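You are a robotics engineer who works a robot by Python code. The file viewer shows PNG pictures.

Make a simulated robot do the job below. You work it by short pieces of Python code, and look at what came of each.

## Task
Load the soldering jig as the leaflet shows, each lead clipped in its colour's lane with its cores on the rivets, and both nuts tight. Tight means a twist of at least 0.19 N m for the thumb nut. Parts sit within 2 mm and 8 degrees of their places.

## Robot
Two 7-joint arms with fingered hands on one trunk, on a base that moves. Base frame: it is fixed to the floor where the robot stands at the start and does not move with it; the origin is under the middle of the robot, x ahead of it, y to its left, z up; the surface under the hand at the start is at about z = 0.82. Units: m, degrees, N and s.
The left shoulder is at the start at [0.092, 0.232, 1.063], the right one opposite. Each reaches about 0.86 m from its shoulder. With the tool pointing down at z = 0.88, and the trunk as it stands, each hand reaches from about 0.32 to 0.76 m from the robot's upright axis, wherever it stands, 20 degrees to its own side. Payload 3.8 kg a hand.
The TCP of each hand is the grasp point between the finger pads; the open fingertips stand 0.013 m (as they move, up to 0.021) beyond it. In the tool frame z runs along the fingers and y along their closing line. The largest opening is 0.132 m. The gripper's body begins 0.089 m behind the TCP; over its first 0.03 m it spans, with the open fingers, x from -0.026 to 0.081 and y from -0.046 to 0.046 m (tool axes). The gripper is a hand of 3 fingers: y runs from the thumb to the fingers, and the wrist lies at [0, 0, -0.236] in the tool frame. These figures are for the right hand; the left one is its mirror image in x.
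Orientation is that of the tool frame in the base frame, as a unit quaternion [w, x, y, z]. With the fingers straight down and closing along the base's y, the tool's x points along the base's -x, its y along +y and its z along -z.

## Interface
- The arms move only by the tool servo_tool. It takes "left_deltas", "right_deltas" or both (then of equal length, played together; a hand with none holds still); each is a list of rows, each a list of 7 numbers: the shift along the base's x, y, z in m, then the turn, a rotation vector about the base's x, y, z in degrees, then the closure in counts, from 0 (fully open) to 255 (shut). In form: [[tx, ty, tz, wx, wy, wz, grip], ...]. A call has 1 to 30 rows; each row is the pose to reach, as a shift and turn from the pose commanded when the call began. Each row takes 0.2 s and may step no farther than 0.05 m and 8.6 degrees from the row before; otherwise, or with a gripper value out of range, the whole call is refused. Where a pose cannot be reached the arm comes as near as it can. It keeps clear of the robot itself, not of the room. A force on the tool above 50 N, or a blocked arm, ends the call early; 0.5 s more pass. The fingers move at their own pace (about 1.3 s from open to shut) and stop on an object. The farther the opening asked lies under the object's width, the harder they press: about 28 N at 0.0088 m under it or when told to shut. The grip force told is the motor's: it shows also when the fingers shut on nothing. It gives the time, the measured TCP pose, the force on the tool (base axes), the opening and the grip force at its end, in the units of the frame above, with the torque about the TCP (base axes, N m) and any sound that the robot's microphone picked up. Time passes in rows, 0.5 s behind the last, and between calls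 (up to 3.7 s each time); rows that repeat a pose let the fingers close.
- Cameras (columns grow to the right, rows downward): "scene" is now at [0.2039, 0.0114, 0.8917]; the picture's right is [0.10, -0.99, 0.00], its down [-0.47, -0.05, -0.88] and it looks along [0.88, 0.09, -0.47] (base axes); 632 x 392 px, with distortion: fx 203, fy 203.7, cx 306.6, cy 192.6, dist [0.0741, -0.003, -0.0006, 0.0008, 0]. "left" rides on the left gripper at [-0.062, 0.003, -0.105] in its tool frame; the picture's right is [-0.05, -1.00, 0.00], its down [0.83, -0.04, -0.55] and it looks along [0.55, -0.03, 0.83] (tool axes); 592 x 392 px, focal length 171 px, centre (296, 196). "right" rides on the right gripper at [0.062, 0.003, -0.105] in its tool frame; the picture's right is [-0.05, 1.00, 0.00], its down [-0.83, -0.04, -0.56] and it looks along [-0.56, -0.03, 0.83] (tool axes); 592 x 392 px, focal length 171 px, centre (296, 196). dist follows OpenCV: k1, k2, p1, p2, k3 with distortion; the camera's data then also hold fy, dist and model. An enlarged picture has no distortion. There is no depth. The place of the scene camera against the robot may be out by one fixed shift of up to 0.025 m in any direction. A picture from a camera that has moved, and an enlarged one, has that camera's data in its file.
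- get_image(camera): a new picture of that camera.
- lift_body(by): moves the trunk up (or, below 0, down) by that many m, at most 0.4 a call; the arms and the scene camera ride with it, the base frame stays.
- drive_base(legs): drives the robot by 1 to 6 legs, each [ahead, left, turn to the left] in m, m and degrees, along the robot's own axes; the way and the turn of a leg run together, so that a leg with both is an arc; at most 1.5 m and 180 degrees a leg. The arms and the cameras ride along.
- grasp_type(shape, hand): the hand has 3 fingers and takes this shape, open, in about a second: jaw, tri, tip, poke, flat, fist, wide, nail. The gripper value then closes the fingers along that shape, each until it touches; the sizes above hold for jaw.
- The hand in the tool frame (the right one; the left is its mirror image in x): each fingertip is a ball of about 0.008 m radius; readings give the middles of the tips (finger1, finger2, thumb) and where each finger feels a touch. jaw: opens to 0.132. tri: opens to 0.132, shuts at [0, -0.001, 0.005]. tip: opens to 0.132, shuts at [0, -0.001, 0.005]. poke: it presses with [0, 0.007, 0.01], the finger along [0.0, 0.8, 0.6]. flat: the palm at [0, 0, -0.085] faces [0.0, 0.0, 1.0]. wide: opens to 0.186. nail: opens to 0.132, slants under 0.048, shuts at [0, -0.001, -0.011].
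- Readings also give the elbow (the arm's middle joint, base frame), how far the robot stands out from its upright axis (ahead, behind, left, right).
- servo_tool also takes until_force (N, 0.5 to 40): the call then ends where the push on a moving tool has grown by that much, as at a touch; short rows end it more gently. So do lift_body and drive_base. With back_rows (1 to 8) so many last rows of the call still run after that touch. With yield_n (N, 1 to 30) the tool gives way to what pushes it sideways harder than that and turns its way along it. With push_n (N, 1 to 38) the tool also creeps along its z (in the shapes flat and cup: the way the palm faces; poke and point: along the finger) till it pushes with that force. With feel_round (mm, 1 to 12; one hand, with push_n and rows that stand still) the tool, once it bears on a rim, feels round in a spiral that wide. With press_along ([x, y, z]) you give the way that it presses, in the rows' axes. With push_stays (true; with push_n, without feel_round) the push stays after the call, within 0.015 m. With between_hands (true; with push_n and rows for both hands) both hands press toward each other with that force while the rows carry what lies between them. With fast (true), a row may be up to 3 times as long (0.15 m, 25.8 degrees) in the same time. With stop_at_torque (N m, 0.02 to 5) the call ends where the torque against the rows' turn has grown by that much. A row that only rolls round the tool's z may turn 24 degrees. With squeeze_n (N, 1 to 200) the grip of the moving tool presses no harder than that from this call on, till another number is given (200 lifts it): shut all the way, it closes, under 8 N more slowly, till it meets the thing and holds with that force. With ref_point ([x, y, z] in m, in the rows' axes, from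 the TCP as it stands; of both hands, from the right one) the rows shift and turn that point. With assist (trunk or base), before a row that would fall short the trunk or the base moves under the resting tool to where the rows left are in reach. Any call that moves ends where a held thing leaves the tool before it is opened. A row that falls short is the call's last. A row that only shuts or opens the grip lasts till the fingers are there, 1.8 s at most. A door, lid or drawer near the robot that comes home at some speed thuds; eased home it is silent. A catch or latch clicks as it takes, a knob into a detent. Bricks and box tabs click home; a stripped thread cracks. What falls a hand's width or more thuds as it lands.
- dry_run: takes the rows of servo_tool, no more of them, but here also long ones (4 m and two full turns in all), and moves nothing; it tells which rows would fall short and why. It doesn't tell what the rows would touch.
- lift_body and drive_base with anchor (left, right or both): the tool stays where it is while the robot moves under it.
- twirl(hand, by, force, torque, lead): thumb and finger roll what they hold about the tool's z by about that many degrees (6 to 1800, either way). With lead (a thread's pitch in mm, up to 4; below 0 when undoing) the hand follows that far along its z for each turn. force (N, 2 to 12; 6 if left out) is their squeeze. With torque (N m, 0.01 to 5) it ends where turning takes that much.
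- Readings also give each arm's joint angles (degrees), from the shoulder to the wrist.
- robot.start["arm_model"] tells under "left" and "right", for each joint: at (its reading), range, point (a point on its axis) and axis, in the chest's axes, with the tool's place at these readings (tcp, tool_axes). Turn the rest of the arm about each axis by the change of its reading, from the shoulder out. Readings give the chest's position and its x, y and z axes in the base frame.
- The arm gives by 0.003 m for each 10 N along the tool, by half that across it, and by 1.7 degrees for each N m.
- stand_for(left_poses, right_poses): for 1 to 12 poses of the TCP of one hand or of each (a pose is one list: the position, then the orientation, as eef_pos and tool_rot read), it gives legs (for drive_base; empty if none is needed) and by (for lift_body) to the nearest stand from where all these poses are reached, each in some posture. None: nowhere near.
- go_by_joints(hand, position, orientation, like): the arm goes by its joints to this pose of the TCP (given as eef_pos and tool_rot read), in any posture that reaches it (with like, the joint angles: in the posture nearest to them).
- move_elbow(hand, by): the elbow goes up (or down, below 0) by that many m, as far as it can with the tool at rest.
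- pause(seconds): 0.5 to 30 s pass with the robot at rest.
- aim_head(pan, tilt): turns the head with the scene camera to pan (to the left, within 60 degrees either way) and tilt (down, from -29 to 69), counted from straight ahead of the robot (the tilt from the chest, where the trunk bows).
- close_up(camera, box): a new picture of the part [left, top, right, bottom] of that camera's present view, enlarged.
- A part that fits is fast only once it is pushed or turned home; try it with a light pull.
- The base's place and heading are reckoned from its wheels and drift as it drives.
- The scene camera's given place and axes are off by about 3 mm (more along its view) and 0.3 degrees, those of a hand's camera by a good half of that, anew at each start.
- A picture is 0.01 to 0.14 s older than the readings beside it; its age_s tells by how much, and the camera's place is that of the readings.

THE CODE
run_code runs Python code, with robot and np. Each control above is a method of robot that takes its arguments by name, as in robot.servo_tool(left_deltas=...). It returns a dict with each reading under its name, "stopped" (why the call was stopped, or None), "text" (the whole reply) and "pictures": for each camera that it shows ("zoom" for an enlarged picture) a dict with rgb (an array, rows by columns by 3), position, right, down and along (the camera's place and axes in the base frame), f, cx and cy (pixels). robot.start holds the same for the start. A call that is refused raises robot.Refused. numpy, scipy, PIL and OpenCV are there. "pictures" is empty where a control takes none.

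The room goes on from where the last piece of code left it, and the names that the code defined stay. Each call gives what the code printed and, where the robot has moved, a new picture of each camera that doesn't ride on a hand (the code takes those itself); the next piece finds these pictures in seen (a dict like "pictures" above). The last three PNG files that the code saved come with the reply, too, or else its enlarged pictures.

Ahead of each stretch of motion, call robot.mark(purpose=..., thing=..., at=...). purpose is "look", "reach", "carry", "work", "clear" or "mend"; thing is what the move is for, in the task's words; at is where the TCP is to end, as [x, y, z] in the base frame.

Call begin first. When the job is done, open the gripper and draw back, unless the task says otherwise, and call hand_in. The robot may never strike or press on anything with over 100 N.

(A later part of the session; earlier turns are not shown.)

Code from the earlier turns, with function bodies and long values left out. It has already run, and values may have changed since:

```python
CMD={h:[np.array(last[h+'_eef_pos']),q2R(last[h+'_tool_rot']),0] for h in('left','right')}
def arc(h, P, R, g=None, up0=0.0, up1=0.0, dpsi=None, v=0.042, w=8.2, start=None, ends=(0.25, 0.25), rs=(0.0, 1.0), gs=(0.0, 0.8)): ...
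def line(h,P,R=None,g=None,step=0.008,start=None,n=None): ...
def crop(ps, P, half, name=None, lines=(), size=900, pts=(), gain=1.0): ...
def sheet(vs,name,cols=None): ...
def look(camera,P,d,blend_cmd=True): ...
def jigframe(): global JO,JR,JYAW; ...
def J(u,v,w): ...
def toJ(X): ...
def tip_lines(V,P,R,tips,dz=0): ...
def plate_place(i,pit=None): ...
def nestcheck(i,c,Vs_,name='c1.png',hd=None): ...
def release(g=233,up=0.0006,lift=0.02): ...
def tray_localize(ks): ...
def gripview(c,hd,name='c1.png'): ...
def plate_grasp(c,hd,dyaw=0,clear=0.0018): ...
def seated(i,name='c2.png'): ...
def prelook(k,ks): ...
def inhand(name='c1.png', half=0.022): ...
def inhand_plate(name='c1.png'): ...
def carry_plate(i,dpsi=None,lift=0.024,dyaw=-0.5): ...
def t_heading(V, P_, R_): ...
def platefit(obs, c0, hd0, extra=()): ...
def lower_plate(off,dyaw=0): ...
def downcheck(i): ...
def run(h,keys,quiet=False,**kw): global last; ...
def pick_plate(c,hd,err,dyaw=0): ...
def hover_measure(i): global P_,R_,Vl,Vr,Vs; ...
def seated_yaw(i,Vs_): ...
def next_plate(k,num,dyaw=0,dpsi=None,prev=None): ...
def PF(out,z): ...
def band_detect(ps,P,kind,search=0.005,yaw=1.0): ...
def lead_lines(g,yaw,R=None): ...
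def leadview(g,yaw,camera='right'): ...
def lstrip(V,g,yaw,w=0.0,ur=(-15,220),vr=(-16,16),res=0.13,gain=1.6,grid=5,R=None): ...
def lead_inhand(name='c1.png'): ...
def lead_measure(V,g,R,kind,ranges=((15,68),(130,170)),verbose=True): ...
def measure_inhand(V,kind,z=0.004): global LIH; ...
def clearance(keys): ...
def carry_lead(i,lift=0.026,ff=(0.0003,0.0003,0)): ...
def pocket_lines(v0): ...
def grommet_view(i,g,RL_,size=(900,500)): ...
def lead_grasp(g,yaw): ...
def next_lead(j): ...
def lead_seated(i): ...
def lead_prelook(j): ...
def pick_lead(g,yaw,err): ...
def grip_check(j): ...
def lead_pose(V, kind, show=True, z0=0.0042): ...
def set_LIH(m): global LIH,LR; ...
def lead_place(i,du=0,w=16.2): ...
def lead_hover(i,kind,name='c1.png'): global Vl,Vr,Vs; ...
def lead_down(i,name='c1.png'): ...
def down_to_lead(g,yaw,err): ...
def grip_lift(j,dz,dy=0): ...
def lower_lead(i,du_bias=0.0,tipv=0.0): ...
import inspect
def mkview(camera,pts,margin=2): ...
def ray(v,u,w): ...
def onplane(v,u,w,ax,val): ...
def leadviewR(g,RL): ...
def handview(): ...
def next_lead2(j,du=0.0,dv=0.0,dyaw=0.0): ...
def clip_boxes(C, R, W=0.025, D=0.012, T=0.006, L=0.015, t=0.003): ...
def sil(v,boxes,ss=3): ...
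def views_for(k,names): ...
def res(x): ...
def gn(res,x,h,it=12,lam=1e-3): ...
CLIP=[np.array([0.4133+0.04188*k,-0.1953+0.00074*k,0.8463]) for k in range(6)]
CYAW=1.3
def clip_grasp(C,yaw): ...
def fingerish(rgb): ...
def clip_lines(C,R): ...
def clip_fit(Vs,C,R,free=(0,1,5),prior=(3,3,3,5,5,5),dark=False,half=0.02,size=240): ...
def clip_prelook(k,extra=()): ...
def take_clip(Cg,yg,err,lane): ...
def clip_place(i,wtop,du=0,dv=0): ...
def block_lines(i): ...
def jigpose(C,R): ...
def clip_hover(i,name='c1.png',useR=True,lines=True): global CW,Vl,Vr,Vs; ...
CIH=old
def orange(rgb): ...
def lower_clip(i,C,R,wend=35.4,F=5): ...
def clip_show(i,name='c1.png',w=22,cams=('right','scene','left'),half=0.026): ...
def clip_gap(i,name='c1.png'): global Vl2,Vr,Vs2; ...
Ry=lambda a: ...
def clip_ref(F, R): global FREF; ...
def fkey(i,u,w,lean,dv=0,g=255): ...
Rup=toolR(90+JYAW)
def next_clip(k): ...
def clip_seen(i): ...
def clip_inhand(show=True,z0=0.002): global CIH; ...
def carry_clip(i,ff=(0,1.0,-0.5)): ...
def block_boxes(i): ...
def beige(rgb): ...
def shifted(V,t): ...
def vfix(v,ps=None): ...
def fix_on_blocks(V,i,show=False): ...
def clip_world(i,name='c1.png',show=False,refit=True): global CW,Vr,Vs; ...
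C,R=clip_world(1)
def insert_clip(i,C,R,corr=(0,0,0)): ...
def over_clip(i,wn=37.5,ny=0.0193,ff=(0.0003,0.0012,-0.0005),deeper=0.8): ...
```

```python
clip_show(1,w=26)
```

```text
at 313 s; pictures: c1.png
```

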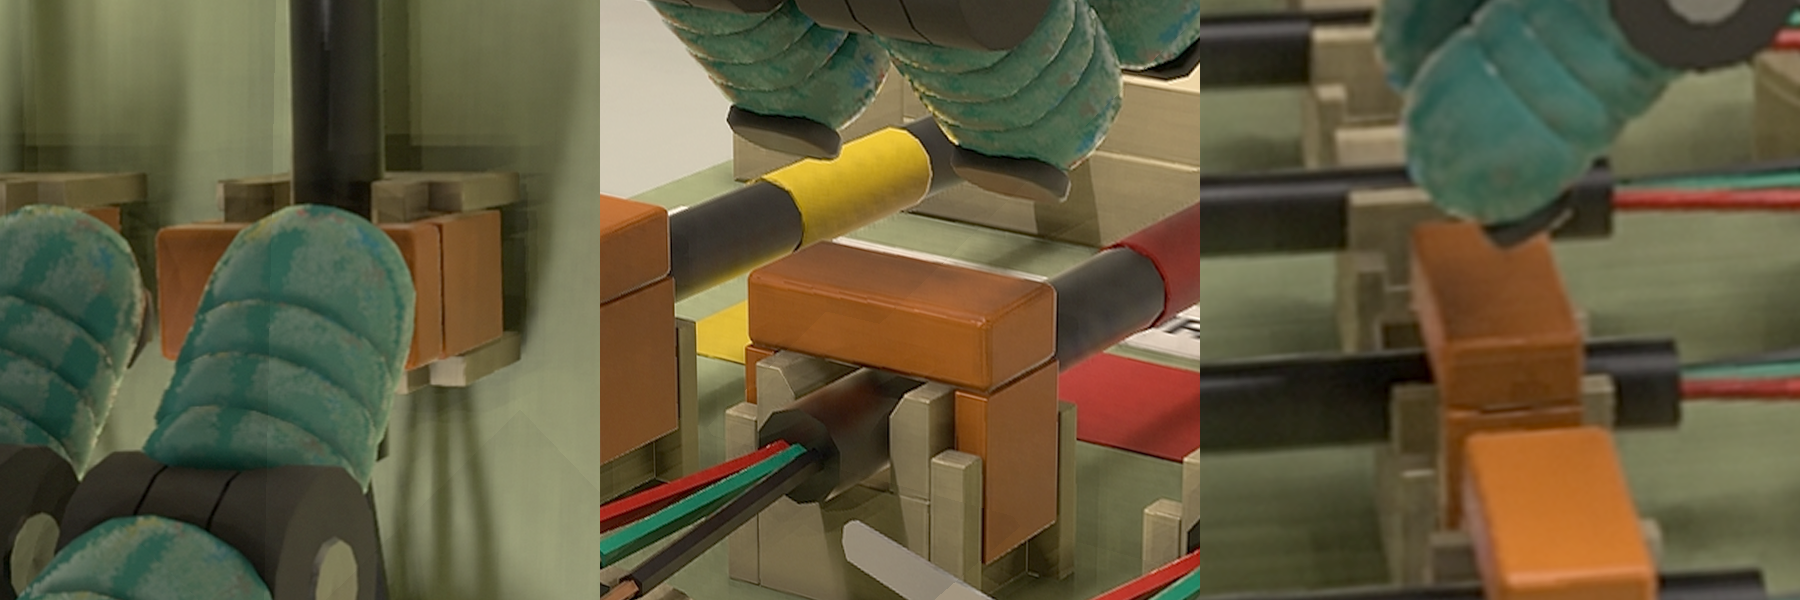

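```python
def press_clip():
    Pc,Rc,_=CMD['right']
    r=run('right',[(Pc-[0,0,d],Rc,214) for d in (0.004,0.008,0.0103,0.0122,0.014,0.0157,0.017)],until_force=16); return 'snap' in r['text']
ok=press_clip(); print(ok)
if ok: next_clip(2)
```

```text
t 314.8 stop: None | pos [0.3118 0.1673 0.8741] err mm [-1.4 -0.5  6.9] rot err [0.3 0.5 0.3] F [-2.9, -2.2, 14.8] M [-0.1, 0.29, 0.02] w 0.0221 gf 0.1
   tips [[0.0117, 0.0178, 0.0044], [-0.0118, 0.0179, 0.0053], [0.0003, -0.0192, 0.0045]] q [114.7, 39.1, -68.2, 98.5, -87.1, 95.5, 103.1]
   > right_touch: [[0.0105, 0.0172, 0.0134], [-0.01, 0.0173, 0.0132], -]
   > right joints allow a turn about the tool's z of: [70.0, -270.0]
   > heard: snap
True
14 [(0.31, 0.17, 0.881), (0.32, 0.16, 0.895), (0.33, 0.14, 0.905), (0.35, 0.1, 0.913), (0.37, 0.06, 0.917), (0.38, 0.03, 0.918), (0.4, -0.01, 0.917), (0.42, -0.05, 0.915), (0.44, -0.09, 0.912), (0.46, -0.12, 0.906), (0.48, -0.16, 0.898), (0.49, -0.18, 0.89), (0.5, -0.19, 0.878), (0.5, -0.19, 0.87)]
t 318.0 stop: None | pos [ 0.4965 -0.1934  0.869 ] err mm [ 0.1  0.  -0.9] rot err [ 0.2  0.3 -0. ] F [-0.9, -0.4, -0.4] M [-0.04, 0.03, -0.03] w 0.0217 gf 0.1
   tips [[0.012, 0.0186, 0.005], [-0.0122, 0.019, 0.0046], [0.0003, -0.0192, 0.0045]] q [93.0, 90.8, -59.8, 97.2, -82.2, 90.1, 49.2]
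   > right joints allow a turn about the tool's z of: [120.0, -220.0]
at 318 s; pictures: scene
```

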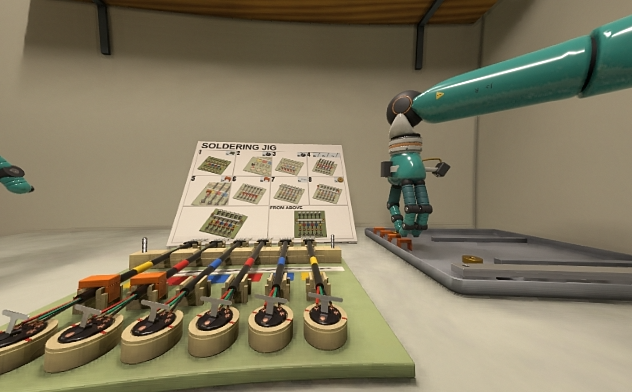

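```python
Cg,yg,err=clip_prelook(2,clip_seen(1))
```

```text
tool-cmd [ 0.18  0.32 -0.19] -0.12
fit {'x': 0.68, 'y': 1.0, 'rz': -0.43} rms 0.041
[ 0.49771634 -0.19280266  0.8463    ] 0.8658645466398525
at 318 s; pictures: c1.png
```

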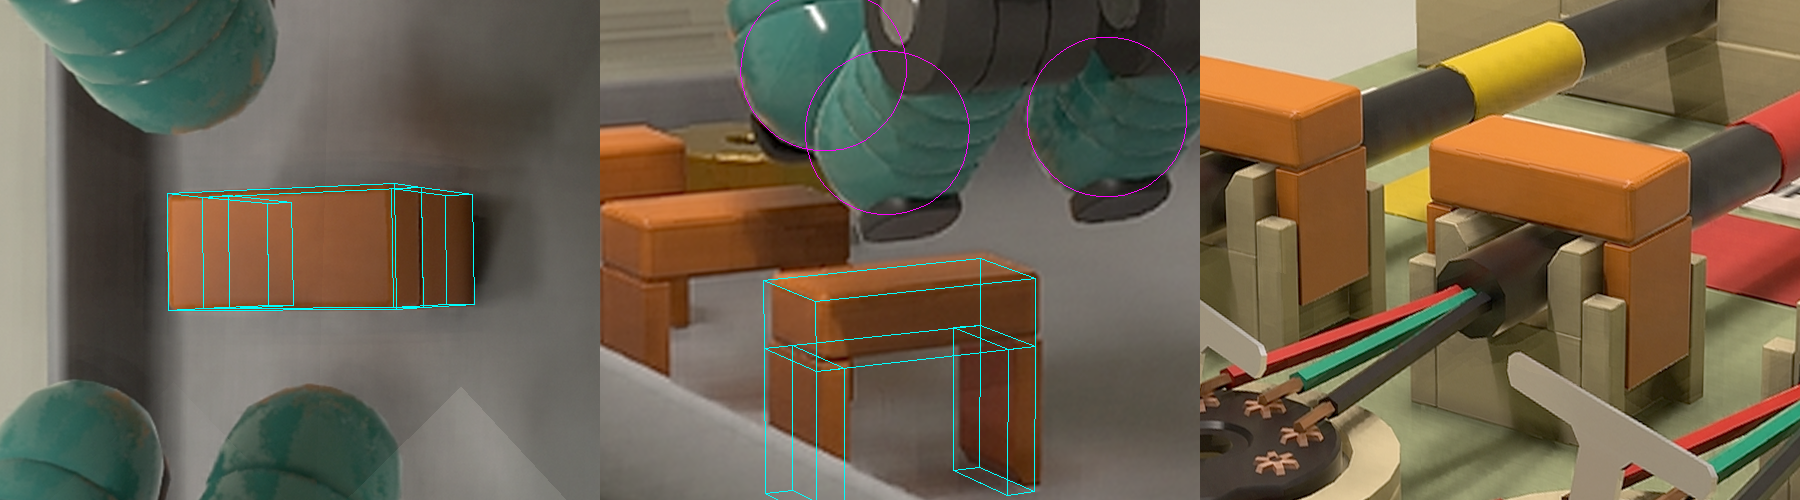

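```python
take_clip(Cg+[0,-0.0004,0.0005],yg,[0,0,-0.0002],2);
```

```text
t 320.3 stop: None | pos [ 0.4986 -0.1928  0.8485] err mm [ 1.3  0.7 -0.1] rot err [0.2 0.3 0.1] F [0.9, -0.5, 0.2] M [0.01, -0.02, 0.03] w 0.0093 gf 7.0
   tips [[0.0124, 0.013, 0.0051], [-0.012, 0.0117, 0.0044], [0.0002, -0.0125, 0.0046]] q [90.9, 90.2, -60.4, 97.2, -83.3, 87.6, 49.3]
   > left_mean force: [0.14, 0.07, 0.2]
   > right_mean force: [-0.12, 0.2, 0.15]
   > right_touch: [[0.0112, 0.0057, 0.0049], [-0.0123, 0.0055, 0.0053], [-0.0002, -0.0062, 0.0043]]
   > right joints allow a turn about the tool's z of: [120.0, -220.0]
t 321.2 stop: None | pos [ 0.4974 -0.1928  0.8611] err mm [0.1 0.7 0.5] rot err [0.2 0.3 0.1] F [-0.2, 0.4, -0.3] M [0.0, -0.01, 0.02] w 0.0092 gf 7.3
   tips [[0.0124, 0.013, 0.0051], [-0.012, 0.0117, 0.0044], [0.0002, -0.0125, 0.0046]] q [92.1, 90.3, -61.0, 96.9, -82.7, 88.5, 49.2]
   > right_touch: [[0.0105, 0.0062, 0.0055], [-0.0116, 0.0065, 0.0043], [-0.0008, -0.006, 0.0041]]
   > right joints allow a turn about the tool's z of: [120.0, -220.0]
at 321 s; pictures: scene
```

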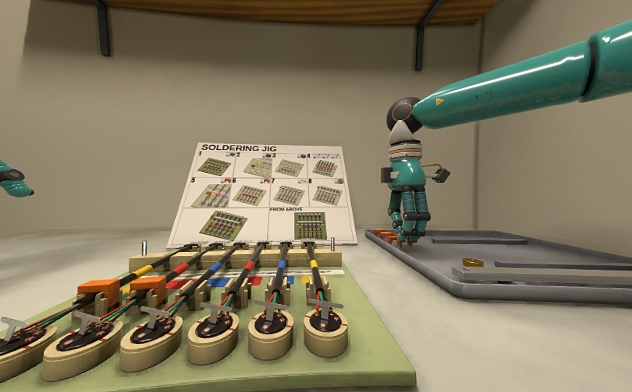

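```python
clip_inhand(z0=0.0016)
```

```text
fit {'x': -0.18, 'y': 0.2, 'z': 0.01, 'rx': 0.09, 'ry': -2.14, 'rz': 0.58} rms 0.059
in hand mm [-0.2  -0.02  1.59]
at 321 s; pictures: c1.png
```

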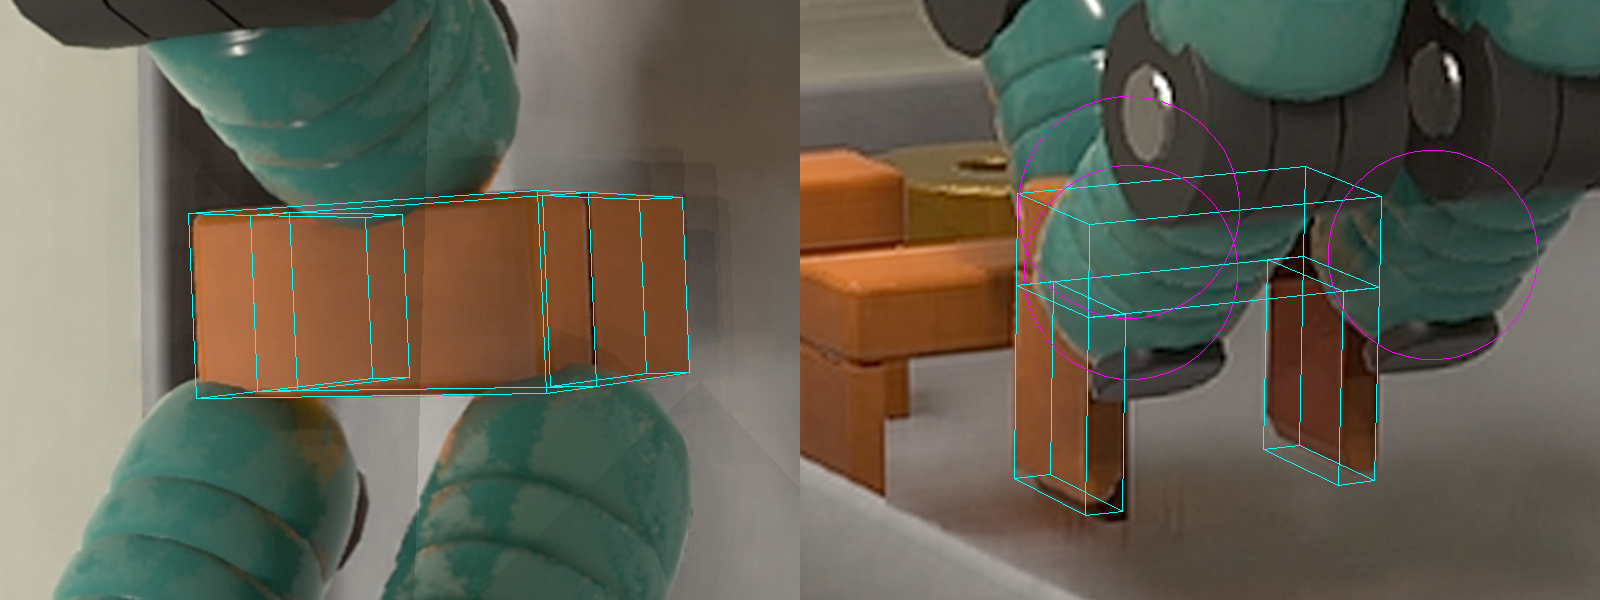

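```python
keys=carry_clip(2,ff=(-0.3,1.0,0)); run('right',keys);
```

```text
14 [[248.0, -299.0, 39.0], [239.0, -284.0, 52.0], [221.0, -254.0, 64.0], [202.0, -224.0, 71.0], [183.0, -192.0, 76.0], [164.0, -161.0, 78.0], [145.0, -129.0, 80.0], [126.0, -98.0, 80.0], [107.0, -66.0, 79.0], [88.0, -35.0, 76.0], [69.0, -4.0, 71.0], [58.0, 14.0, 64.0], [54.0, 22.0, 56.0], [54.0, 22.0, 49.0]]
t 324.3 stop: None | pos [0.2929 0.1261 0.881 ] err mm [-0.3  1.2  0.1] rot err [ 0.   0.3 -0. ] F [0.4, -0.4, 0.2] M [0.01, -0.02, 0.0] w 0.0092 gf 6.5
   tips [[0.0124, 0.013, 0.0051], [-0.012, 0.0117, 0.0044], [0.0002, -0.0124, 0.0038]] q [116.8, 45.3, -68.2, 113.5, -88.3, 96.9, 113.4]
   > right_touch: [[0.0112, 0.0061, 0.005], [-0.0126, 0.0062, 0.0046], [0.0001, -0.0061, 0.0044]]
   > right joints allow a turn about the tool's z of: [60.0, -280.0]
at 324 s; pictures: scene
```

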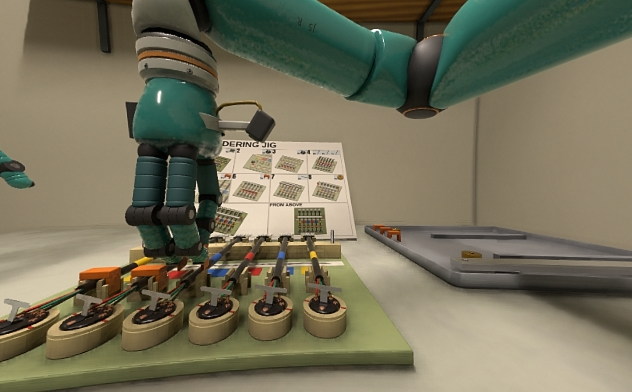

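```python
C,R=clip_world(2)
```

```text
scene 8 of 8 med 0.04 [-0.35  0.02 -0.16] [ 0.02  0.1  -0.06]
camera shift on blocks [-0.58 -0.64 -0.41] rms 0.167
tool-cmd [-0.67 -0.04 -0.22]
by the hand [53.3 22.  46.9] [56.3 22.  25.1] [ 0.08 -7.85 -0.06] front edge [50.4 22.  24.3]
at 324 s; pictures: c1.png
```

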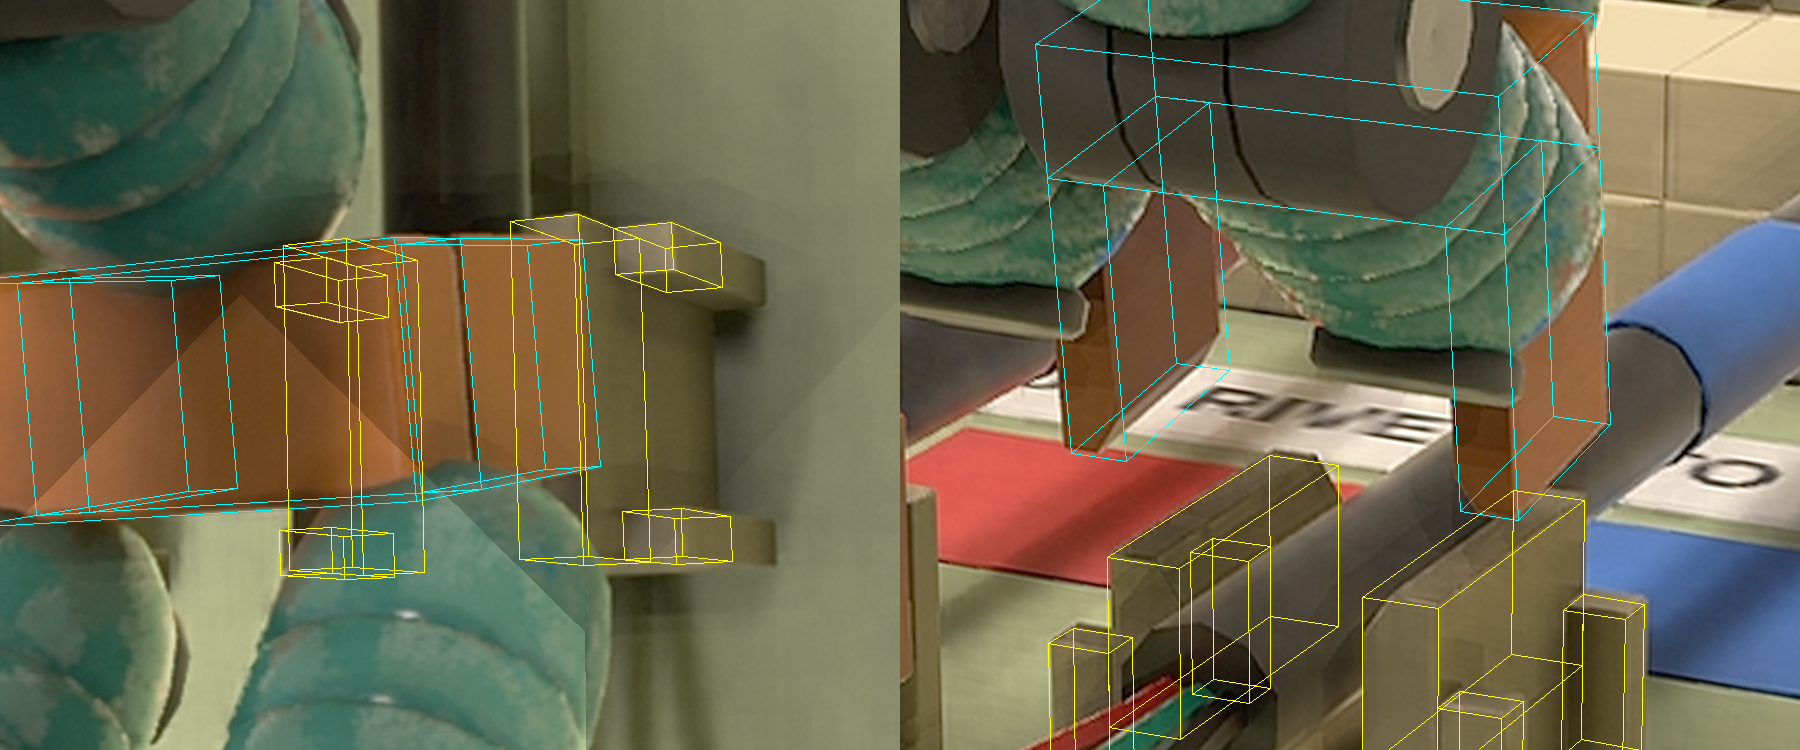

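```python
insert_clip(2,C,R,(0,0.25,0.1));
```

```text
t 326.4 stop: None | pos [0.2941 0.1239 0.8704] err mm [-0.1  0.2  1.1] rot err [0.4 0.4 0.1] F [-0.6, 1.8, 2.3] M [0.01, 0.0, 0.03] w 0.0093 gf 7.2
   tips [[0.0124, 0.013, 0.0051], [-0.0126, 0.0135, 0.0048], [0.0005, -0.012, 0.0033]] q [113.6, 46.4, -66.7, 109.5, -84.0, 95.4, 107.9]
   > right_touch: [[0.0109, 0.0059, 0.0053], [-0.0119, 0.0079, 0.0046], [0.0005, -0.0058, 0.0035]]
   > right joints allow a turn about the tool's z of: [60.0, -280.0]
at 326 s; pictures: scene
```

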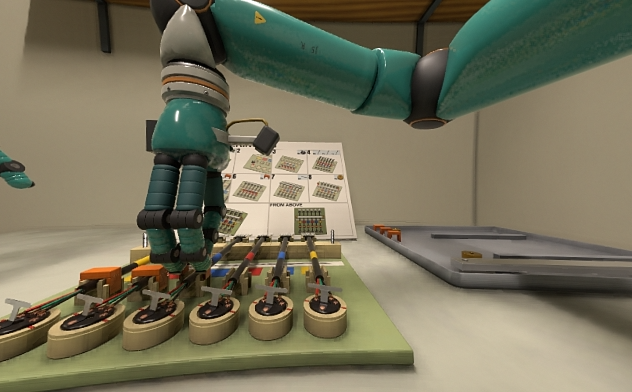

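```python
clip_gap(2)
```

```text
at 326 s; pictures: c1.png
```

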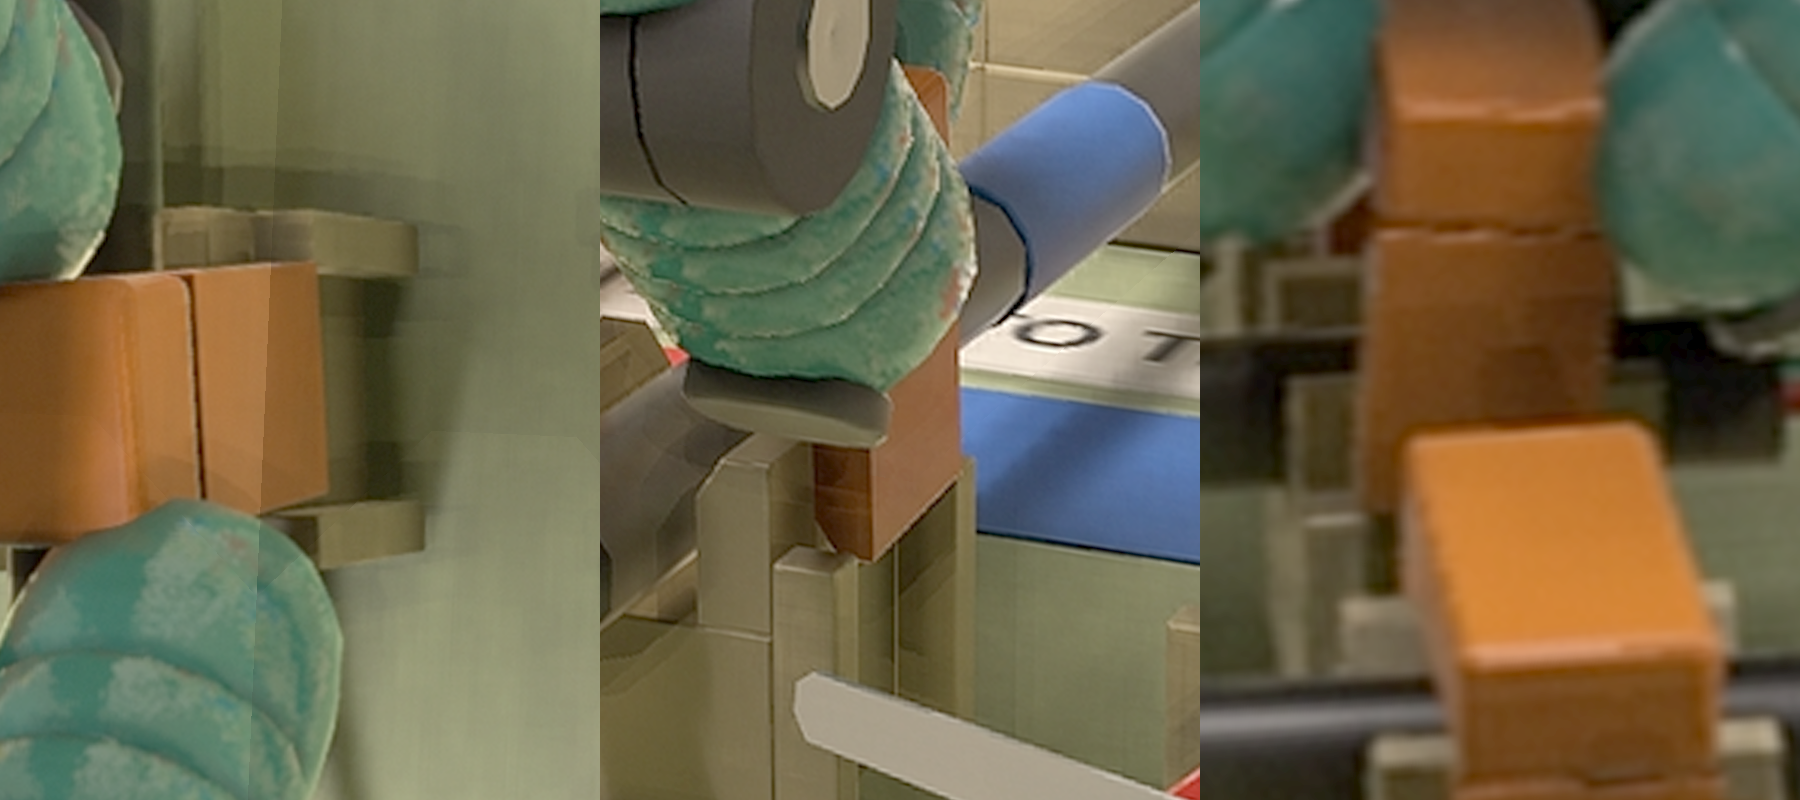

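```python
robot.mark(purpose='mend',thing='clip',at=CMD['right'][0].tolist())
clip_ref(J(50.3,21-0.4,14.9),JR@Ry(-2))
run('right',[fkey(2,*a) for a in ((50.0,15.2,-5),(49.3,14.7,-7.5),(48.3,14.1,-7),(48.1,13.7,-3.5),(48.2,13.3,-0.5))],until_force=5);
```

```text
t 327.9 stop: None | pos [0.2947 0.1236 0.8677] err mm [ 2.1 -0.5  0.1] rot err [ 0.1  0.  -0. ] F [2.0, 0.3, 3.3] M [-0.02, -0.04, -0.01] w 0.0088 gf 7.0
   tips [[0.0124, 0.013, 0.0051], [-0.0123, 0.0123, 0.0044], [0.0, -0.0141, 0.0037]] q [113.0, 46.1, -66.5, 108.7, -83.5, 95.3, 107.4]
   > right_touch: [[0.0111, 0.0056, 0.0036], [-0.0123, 0.0058, 0.0044], [-0.0007, -0.0076, 0.007]]
   > right joints allow a turn about the tool's z of: [60.0, -280.0]
at 328 s; pictures: scene
```

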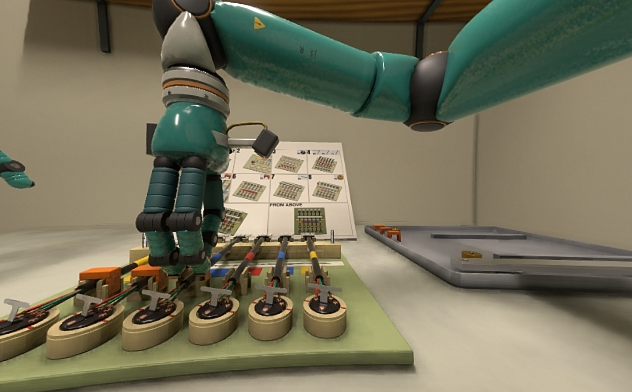

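```python
clip_gap(2)
```

```text
at 328 s; pictures: c1.png
```

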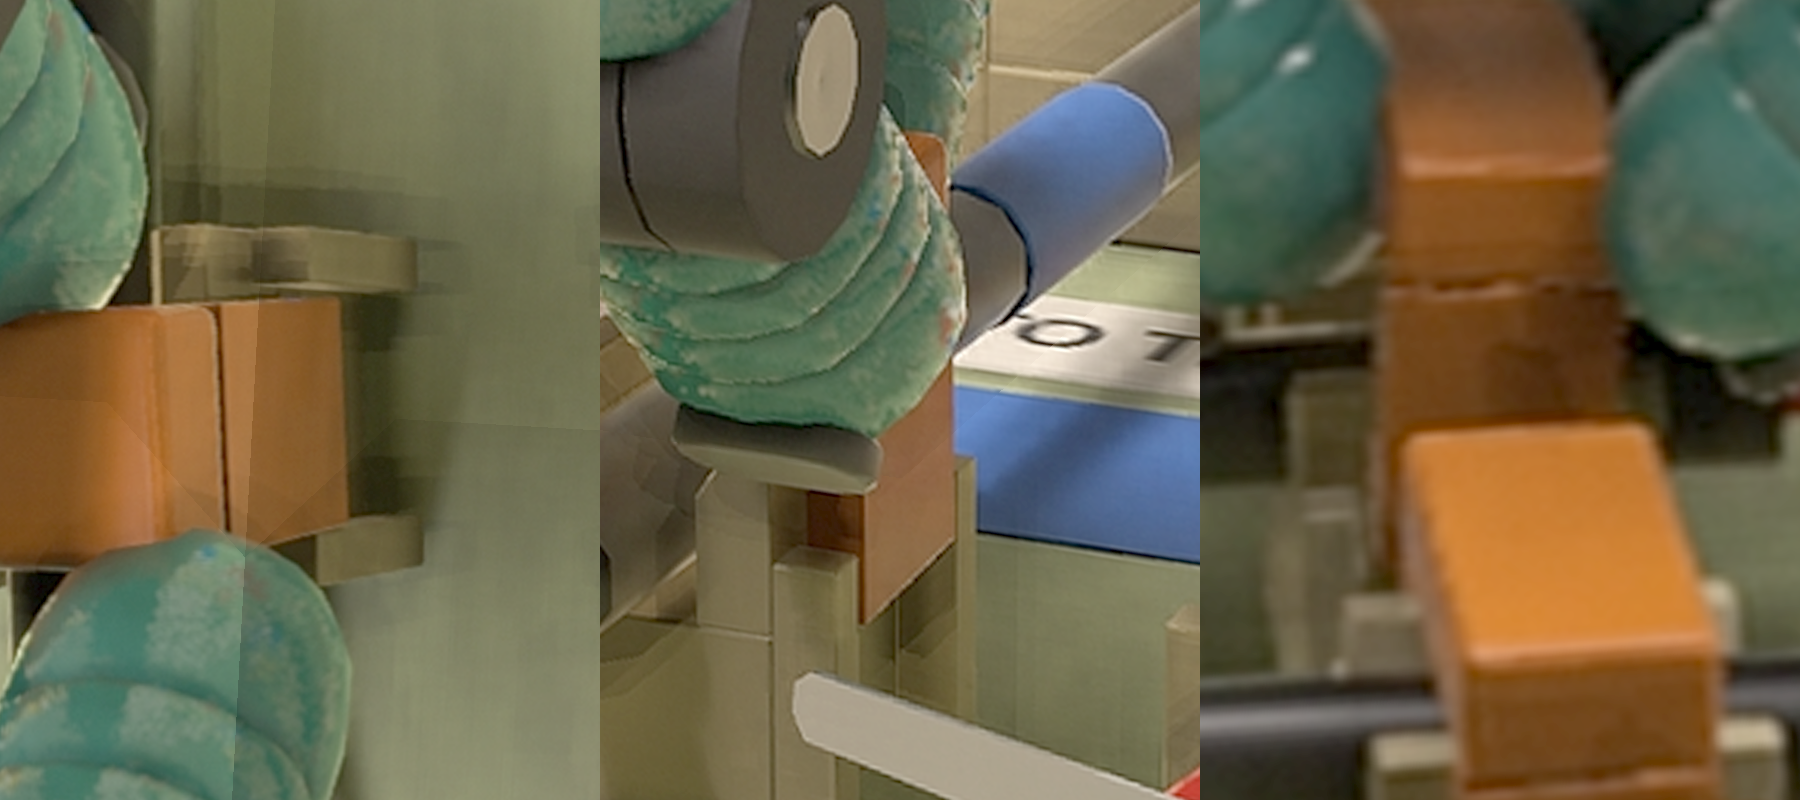

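```python
run('right',over_clip(2,deeper=-1.2));
```

```text
t 330.2 stop: None | pos [0.3147 0.125  0.8828] err mm [ 0.4 -0.8 -1.4] rot err [-0.1  0.4 -0.1] F [-0.7, -0.7, -0.4] M [-0.03, -0.02, 0.04] w 0.0215 gf 0.1
   tips [[0.0122, 0.0188, 0.0048], [-0.012, 0.019, 0.0053], [0.0006, -0.0202, 0.0041]] q [115.0, 46.6, -66.2, 106.4, -84.2, 97.1, 104.6]
   > right joints allow a turn about the tool's z of: [70.0, -270.0]
at 330 s; pictures: scene
```

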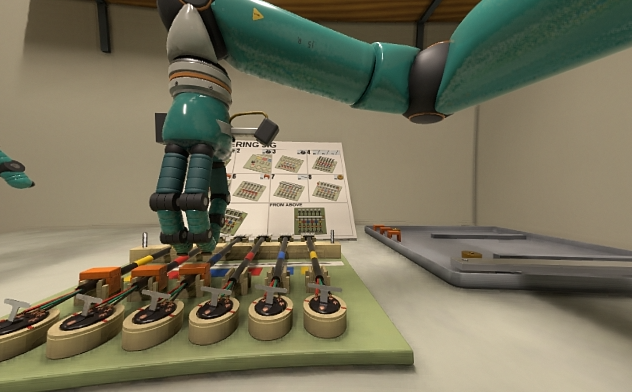

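```python
clip_show(2,w=26)
```

```text
at 330 s; pictures: c1.png
```

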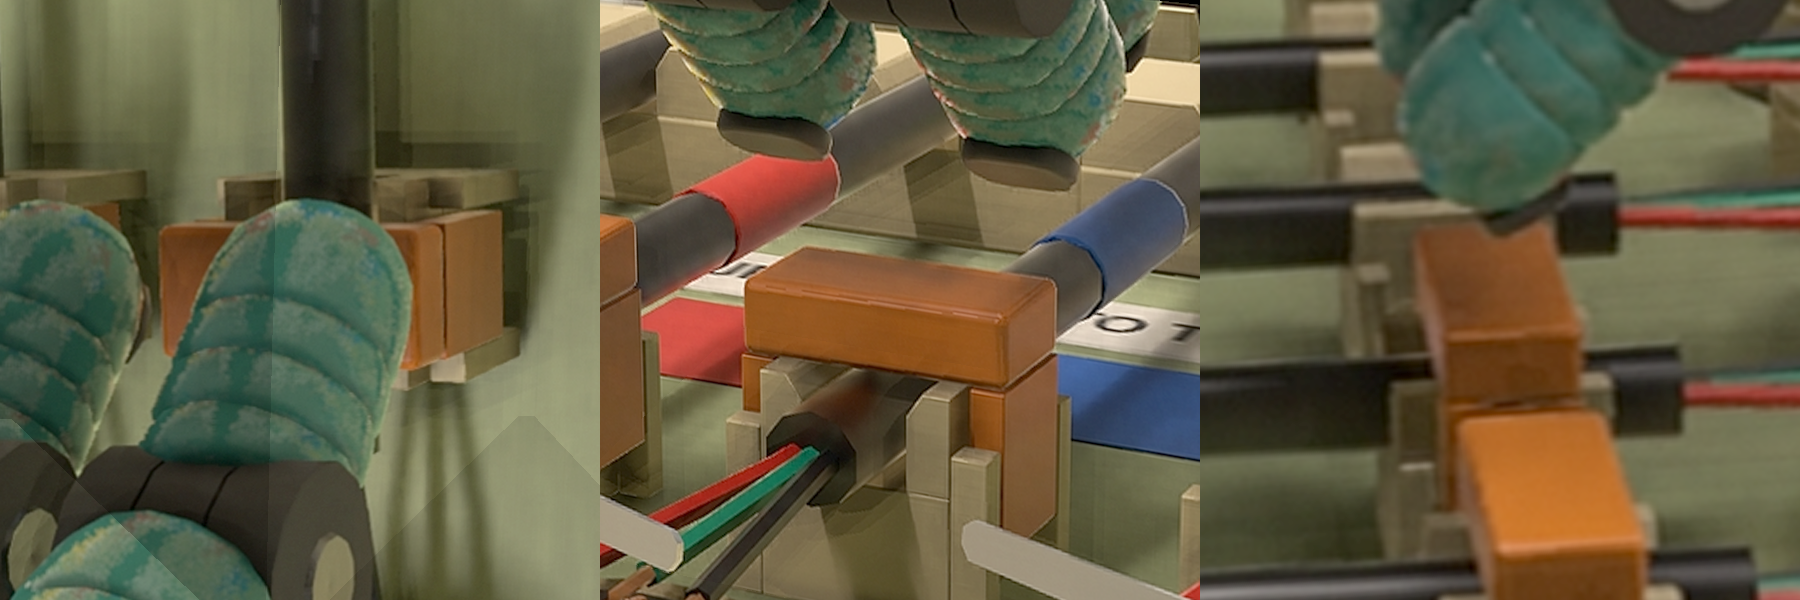

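```python
src=inspect.getsource(arc).replace("B=[P0,P0+[0,0,up0],P+[0,0,up1],P] if (up0 or up1) else","vec=lambda a: np.array([0,0,a]) if np.isscalar(a) else np.asarray(a,float)\n    B=[P0,P0+vec(up0),P+vec(up1),P] if (np.any(up0) or np.any(up1)) else")
exec(src,globals())
HP=np.array([[x,y,z] for x,ys,z in [(-0.022,(-0.03,0.03),0.012),(0.022,(-0.03,0.03),0.012),(-0.024,(-0.045,0.045),-0.02),(0.024,(-0.045,0.045),-0.02),(-0.028,(-0.05,0.05),-0.09),(0.028,(-0.05,0.05),-0.09),(-0.06,(-0.05,0.05),-0.14),(0.085,(-0.03,0.03),-0.10),(-0.06,(-0.05,0.05),-0.2)] for y in ys])
def leaf_clear(keys,extra=()):
    m=9; pts=np.vstack([HP]+[np.atleast_2d(e) for e in extra])
    for a,b in zip(keys[:-1],keys[1:]):
        for t in (0,0.25,0.5,0.75,1):
            X=(1-t)*(a[0]+pts@a[1].T)+t*(b[0]+pts@b[1].T)
            m=min(m,np.hypot(np.maximum(0,-0.112-X[:,1]),np.maximum(0,0.535+0.6*(X[:,2]-0.83)-X[:,0])*0.85).min())
    return m
def next_clip_keys(k):
    Pc,Rc,_=CMD['right']; Pg,Rg=clip_grasp(CLIP[k],CYAW); Pg=Pg+[-0.0003,0.0008,0]; b=max(0,Pg[0]-0.50)
    keys=line('right',Pc+[0,0,0.014],n=1)
    keys+=arc('right',Pg+[0,0,0.03],Rg,g=214,up0=0.06,up1=(-b*0.9,-b*0.35,0.04),ends=(0.4,0.45),v=0.045,start=keys[-1]); keys+=line('right',Pg+[0,0,0.022],start=keys[-1],n=1)
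    return keys
def next_clip(k):
    keys=next_clip_keys(k); robot.mark(purpose="reach", thing="clip", at=(keys[-1][0]-[0,0,0.022]).tolist()); print(len(keys),'leaflet',round(leaf_clear(keys),3))
    return run('right',keys)
for k in (3,4,5): ks=next_clip_keys(k); print(k,len(ks),leaf_clear(ks))
X=J(5,21,16); sheet([crop(vfix(look('scene',X,0.03)),X,0.018,size=(700,500),gain=1.4),crop(vfix(look('right',X,0.03)),X,0.018,size=(700,500),gain=1.4)],'c1.png')
```

```text
3 14 0.04403813989495513
4 14 0.02183601457779425
5 15 0.017681076761999023
at 330 s; pictures: c1.png
```

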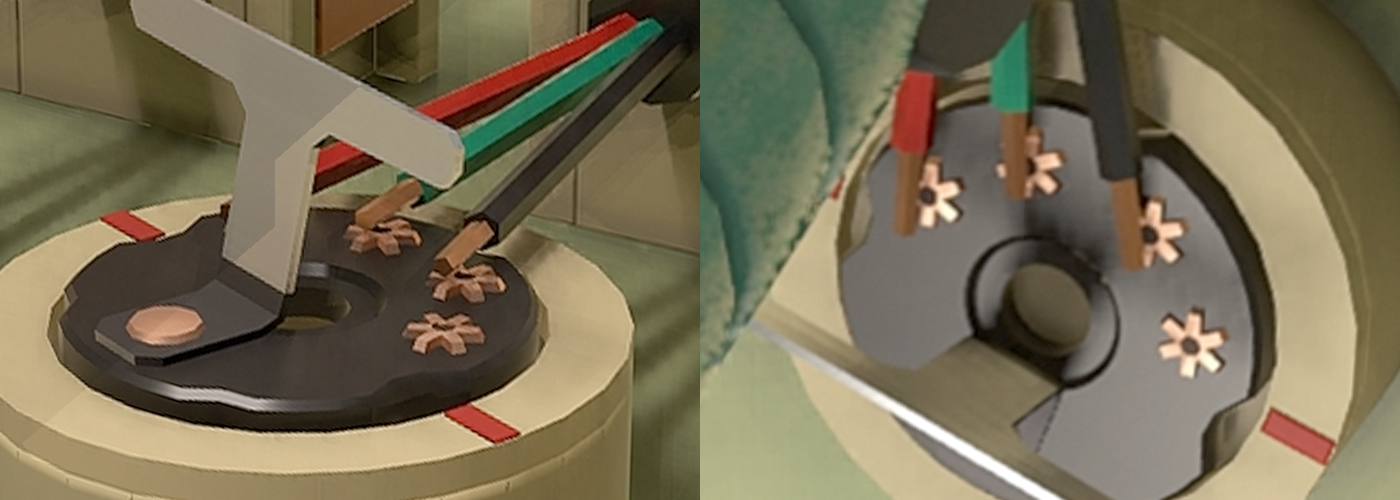

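```python
ok=press_clip(); print(ok)
if ok: next_clip(3)
```

```text
t 332.1 stop: None | pos [0.3134 0.127  0.8738] err mm [-0.9  1.2  6.6] rot err [0.1 0.4 0.1] F [-1.0, -2.9, 14.9] M [-0.02, 0.26, 0.0] w 0.0217 gf 0.1
   tips [[0.012, 0.0169, 0.0042], [-0.012, 0.019, 0.0053], [0.0006, -0.0202, 0.0041]] q [113.9, 46.4, -66.7, 106.7, -85.3, 96.2, 104.5]
   > right_touch: [[0.01, 0.0157, 0.0137], [-0.0089, 0.0158, 0.0137], -]
   > right joints allow a turn about the tool's z of: [70.0, -270.0]
   > heard: snap
True
14 leaflet 0.043
t 335.4 stop: None | pos [ 0.5402 -0.1911  0.8692] err mm [ 1.6  1.2 -0.7] rot err [-0.2 -0.   0.3] F [0.3, -0.4, -0.6] M [-0.01, -0.02, 0.01] w 0.0214 gf 0.0
   tips [[0.0125, 0.018, 0.0048], [-0.0119, 0.0196, 0.0063], [0.0006, -0.0202, 0.0041]] q [96.1, 84.9, -59.5, 85.3, -84.9, 93.6, 43.2]
   > right joints allow a turn about the tool's z of: [130.0, -210.0]
at 335 s; pictures: scene
```

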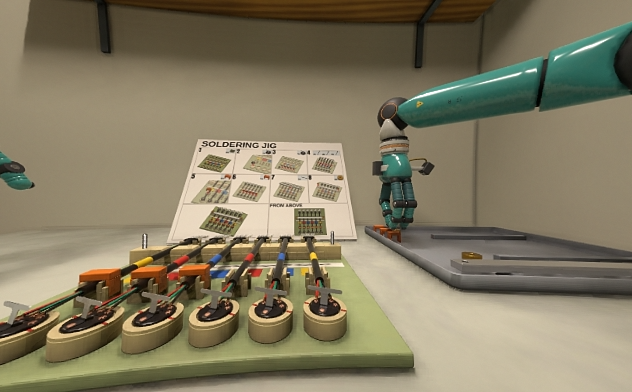

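```python
for k in range(3,6): CLIP[k][2]=0.8468
Cg,yg,err=clip_prelook(3,clip_seen(2))
```

```text
tool-cmd [0.51 0.14 0.46] 0.21
fit {'x': 0.81, 'y': 0.08, 'rz': -0.0} rms 0.043
[ 0.53975059 -0.19298098  0.8468    ] 1.2981537609530043
at 335 s; pictures: c1.png
```

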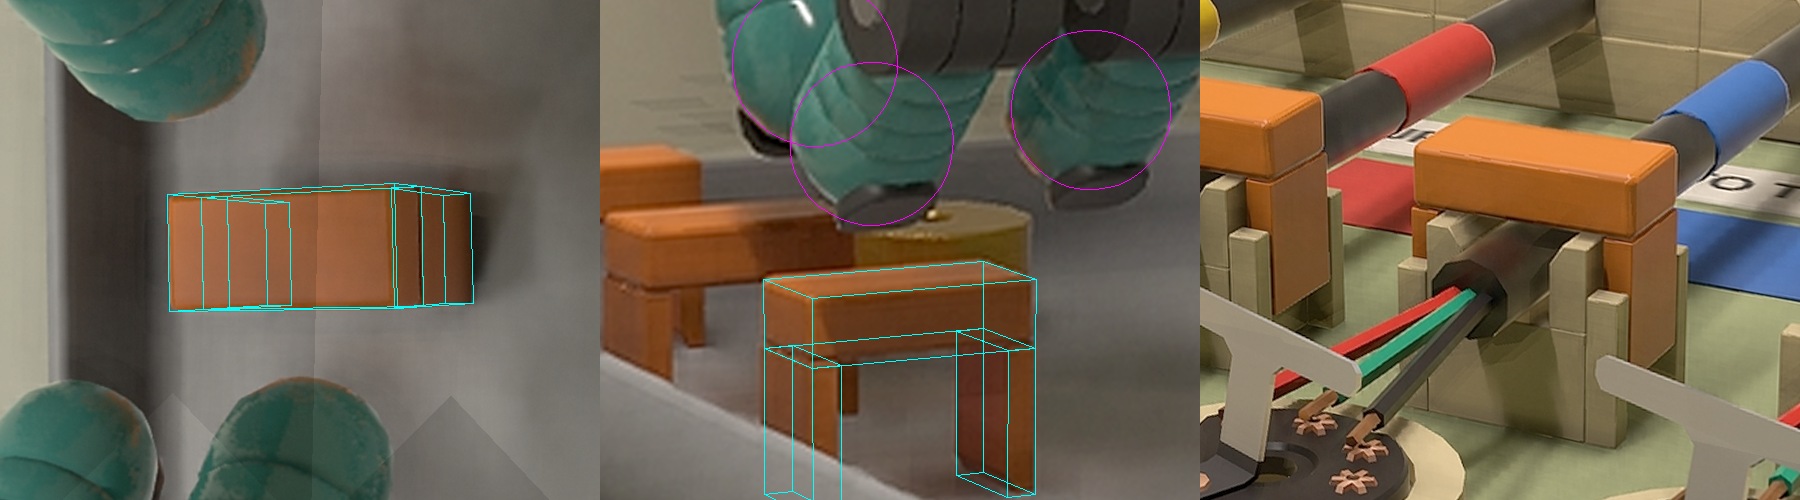

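```python
take_clip(Cg+[0,0,0.0004],yg,[0,0,0.0002],3);
```

```text
t 337.7 stop: None | pos [ 0.539  -0.1931  0.8488] err mm [-0.   0.   0.2] rot err [0.1 0.1 0. ] F [0.1, 0.5, 0.0] M [0.01, -0.01, -0.01] w 0.0083 gf 7.2
   tips [[0.0122, 0.0123, 0.0047], [-0.0117, 0.0103, 0.005], [-0.0004, -0.0126, 0.0036]] q [95.4, 85.0, -62.5, 85.9, -84.8, 90.0, 43.7]
   > left_mean force: [-0.23, 0.02, 0.21]
   > right_mean force: [-0.01, -0.19, 0.34]
   > right_touch: [[0.0119, 0.0058, 0.0052], [-0.0108, 0.0054, 0.005], [0.0, -0.0075, 0.0049]]
   > right joints allow a turn about the tool's z of: [130.0, -210.0]
t 338.4 stop: None | pos [ 0.5391 -0.1926  0.8589] err mm [ 0.1  0.5 -1.7] rot err [0.1 0.1 0. ] F [0.2, -0.1, 0.5] M [0.0, 0.0, 0.01] w 0.0082 gf 7.3
   tips [[0.0122, 0.0123, 0.0047], [-0.0117, 0.0103, 0.005], [-0.0004, -0.0126, 0.0036]] q [96.3, 85.2, -62.0, 85.7, -84.5, 91.4, 43.7]
   > right_touch: [[0.012, 0.006, 0.0047], [-0.0111, 0.0054, 0.0049], [0.0008, -0.0074, 0.0047]]
   > right joints allow a turn about the tool's z of: [130.0, -210.0]
at 338 s; pictures: scene
```

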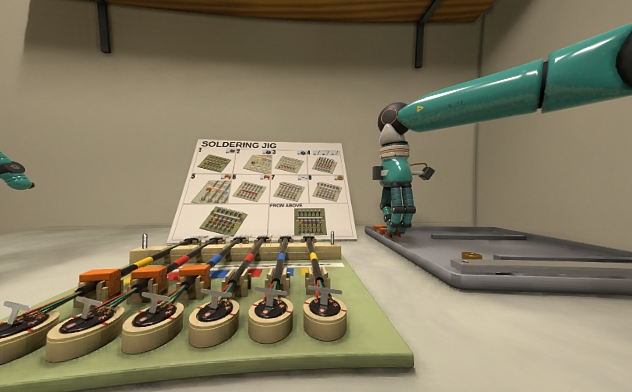

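```python
clip_inhand(z0=0.0018)
def carry_clip(i,ff=(0,0.5,0)):
    Pc,Rc,_=CMD['right']; C,R=Pc+Rc@CIH[0],Rc@CIH[1]; clip_ref(C+R@[-0.006,0,-0.022],R)
    Pp,Rp,_=fkey(i,52.2+ff[0],24.5+ff[2],-8,dv=ff[1]); b=max(0,Pc[0]-0.50)
    keys=arc('right',Pp+[0,0,0.007],Rp,up0=(-b*0.9,-b*0.3,0.065),up1=0.035,v=0.04,ends=(0.3,0.35)); keys+=line('right',Pp,start=keys[-1],n=1)
    print(len(keys),'leaflet',round(leaf_clear(keys),3),[toJ(k[0]).round().tolist() for k in keys]); return keys
keys=carry_clip(3)
```

```text
fit {'x': 0.56, 'y': 0.01, 'z': -0.02, 'rx': 0.06, 'ry': -1.39, 'rz': -0.81} rms 0.064
in hand mm [-0.01 -0.76  1.82]
13 leaflet 0.045 [[284.0, -302.0, 38.0], [268.0, -291.0, 52.0], [241.0, -265.0, 64.0], [215.0, -236.0, 72.0], [190.0, -206.0, 76.0], [166.0, -174.0, 79.0], [142.0, -143.0, 80.0], [118.0, -111.0, 80.0], [95.0, -79.0, 77.0], [73.0, -47.0, 72.0], [60.0, -28.0, 65.0], [54.0, -20.0, 56.0], [54.0, -20.0, 49.0]]
at 338 s; pictures: c1.png
```

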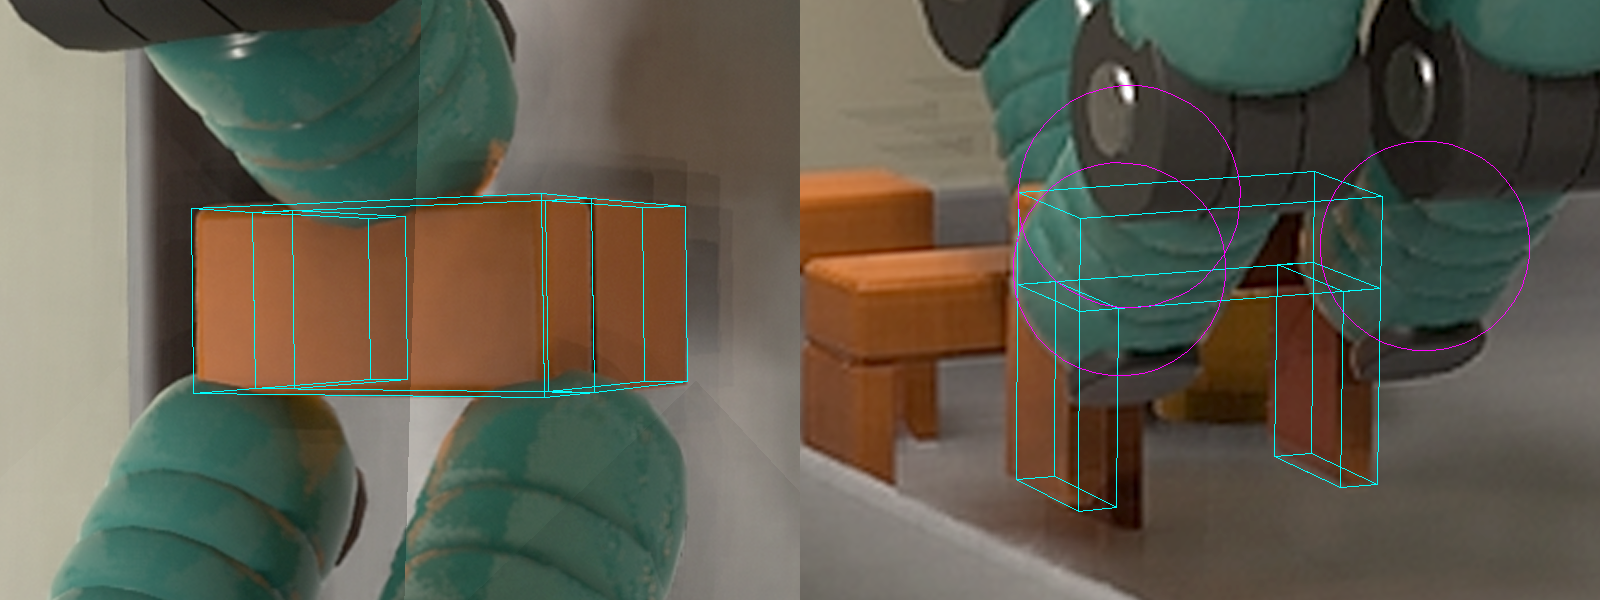

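```python
run('right',keys);
```

```text
t 341.5 stop: None | pos [0.2945 0.084  0.8797] err mm [-0.2  1.4 -1.4] rot err [-0.1  0.2  0.1] F [-0.5, 0.0, 0.0] M [-0.04, 0.04, 0.0] w 0.0082 gf 7.2
   tips [[0.0122, 0.0123, 0.0047], [-0.0117, 0.0103, 0.005], [-0.0004, -0.0126, 0.0036]] q [114.1, 51.9, -65.7, 121.4, -88.1, 98.1, 112.6]
   > right_touch: [[0.0126, 0.0065, 0.0049], [-0.0106, 0.0046, 0.0051], [-0.001, -0.0071, 0.0039]]
   > right joints allow a turn about the tool's z of: [60.0, -280.0]
at 341 s; pictures: scene
```

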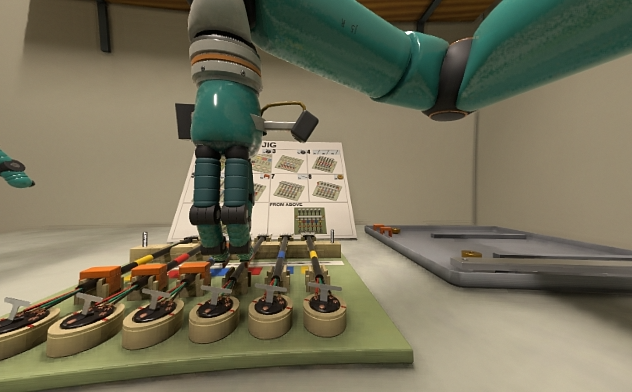

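```python
C,R=clip_world(3)
```

```text
scene 9 of 9 med 0.06 [-0.21  0.09 -0.07] [ 0.03  0.05 -0.04]
camera shift on blocks [-0.75 -0.61  0.24] rms 0.227
tool-cmd [-1.25 -0.07 -0.15]
by the hand [ 53.8 -20.5  47. ] [ 56.8 -20.5  25.2] [-0.03 -7.8   0.1 ] front edge [ 50.9 -20.6  24.4]
at 341 s; pictures: c1.png
```

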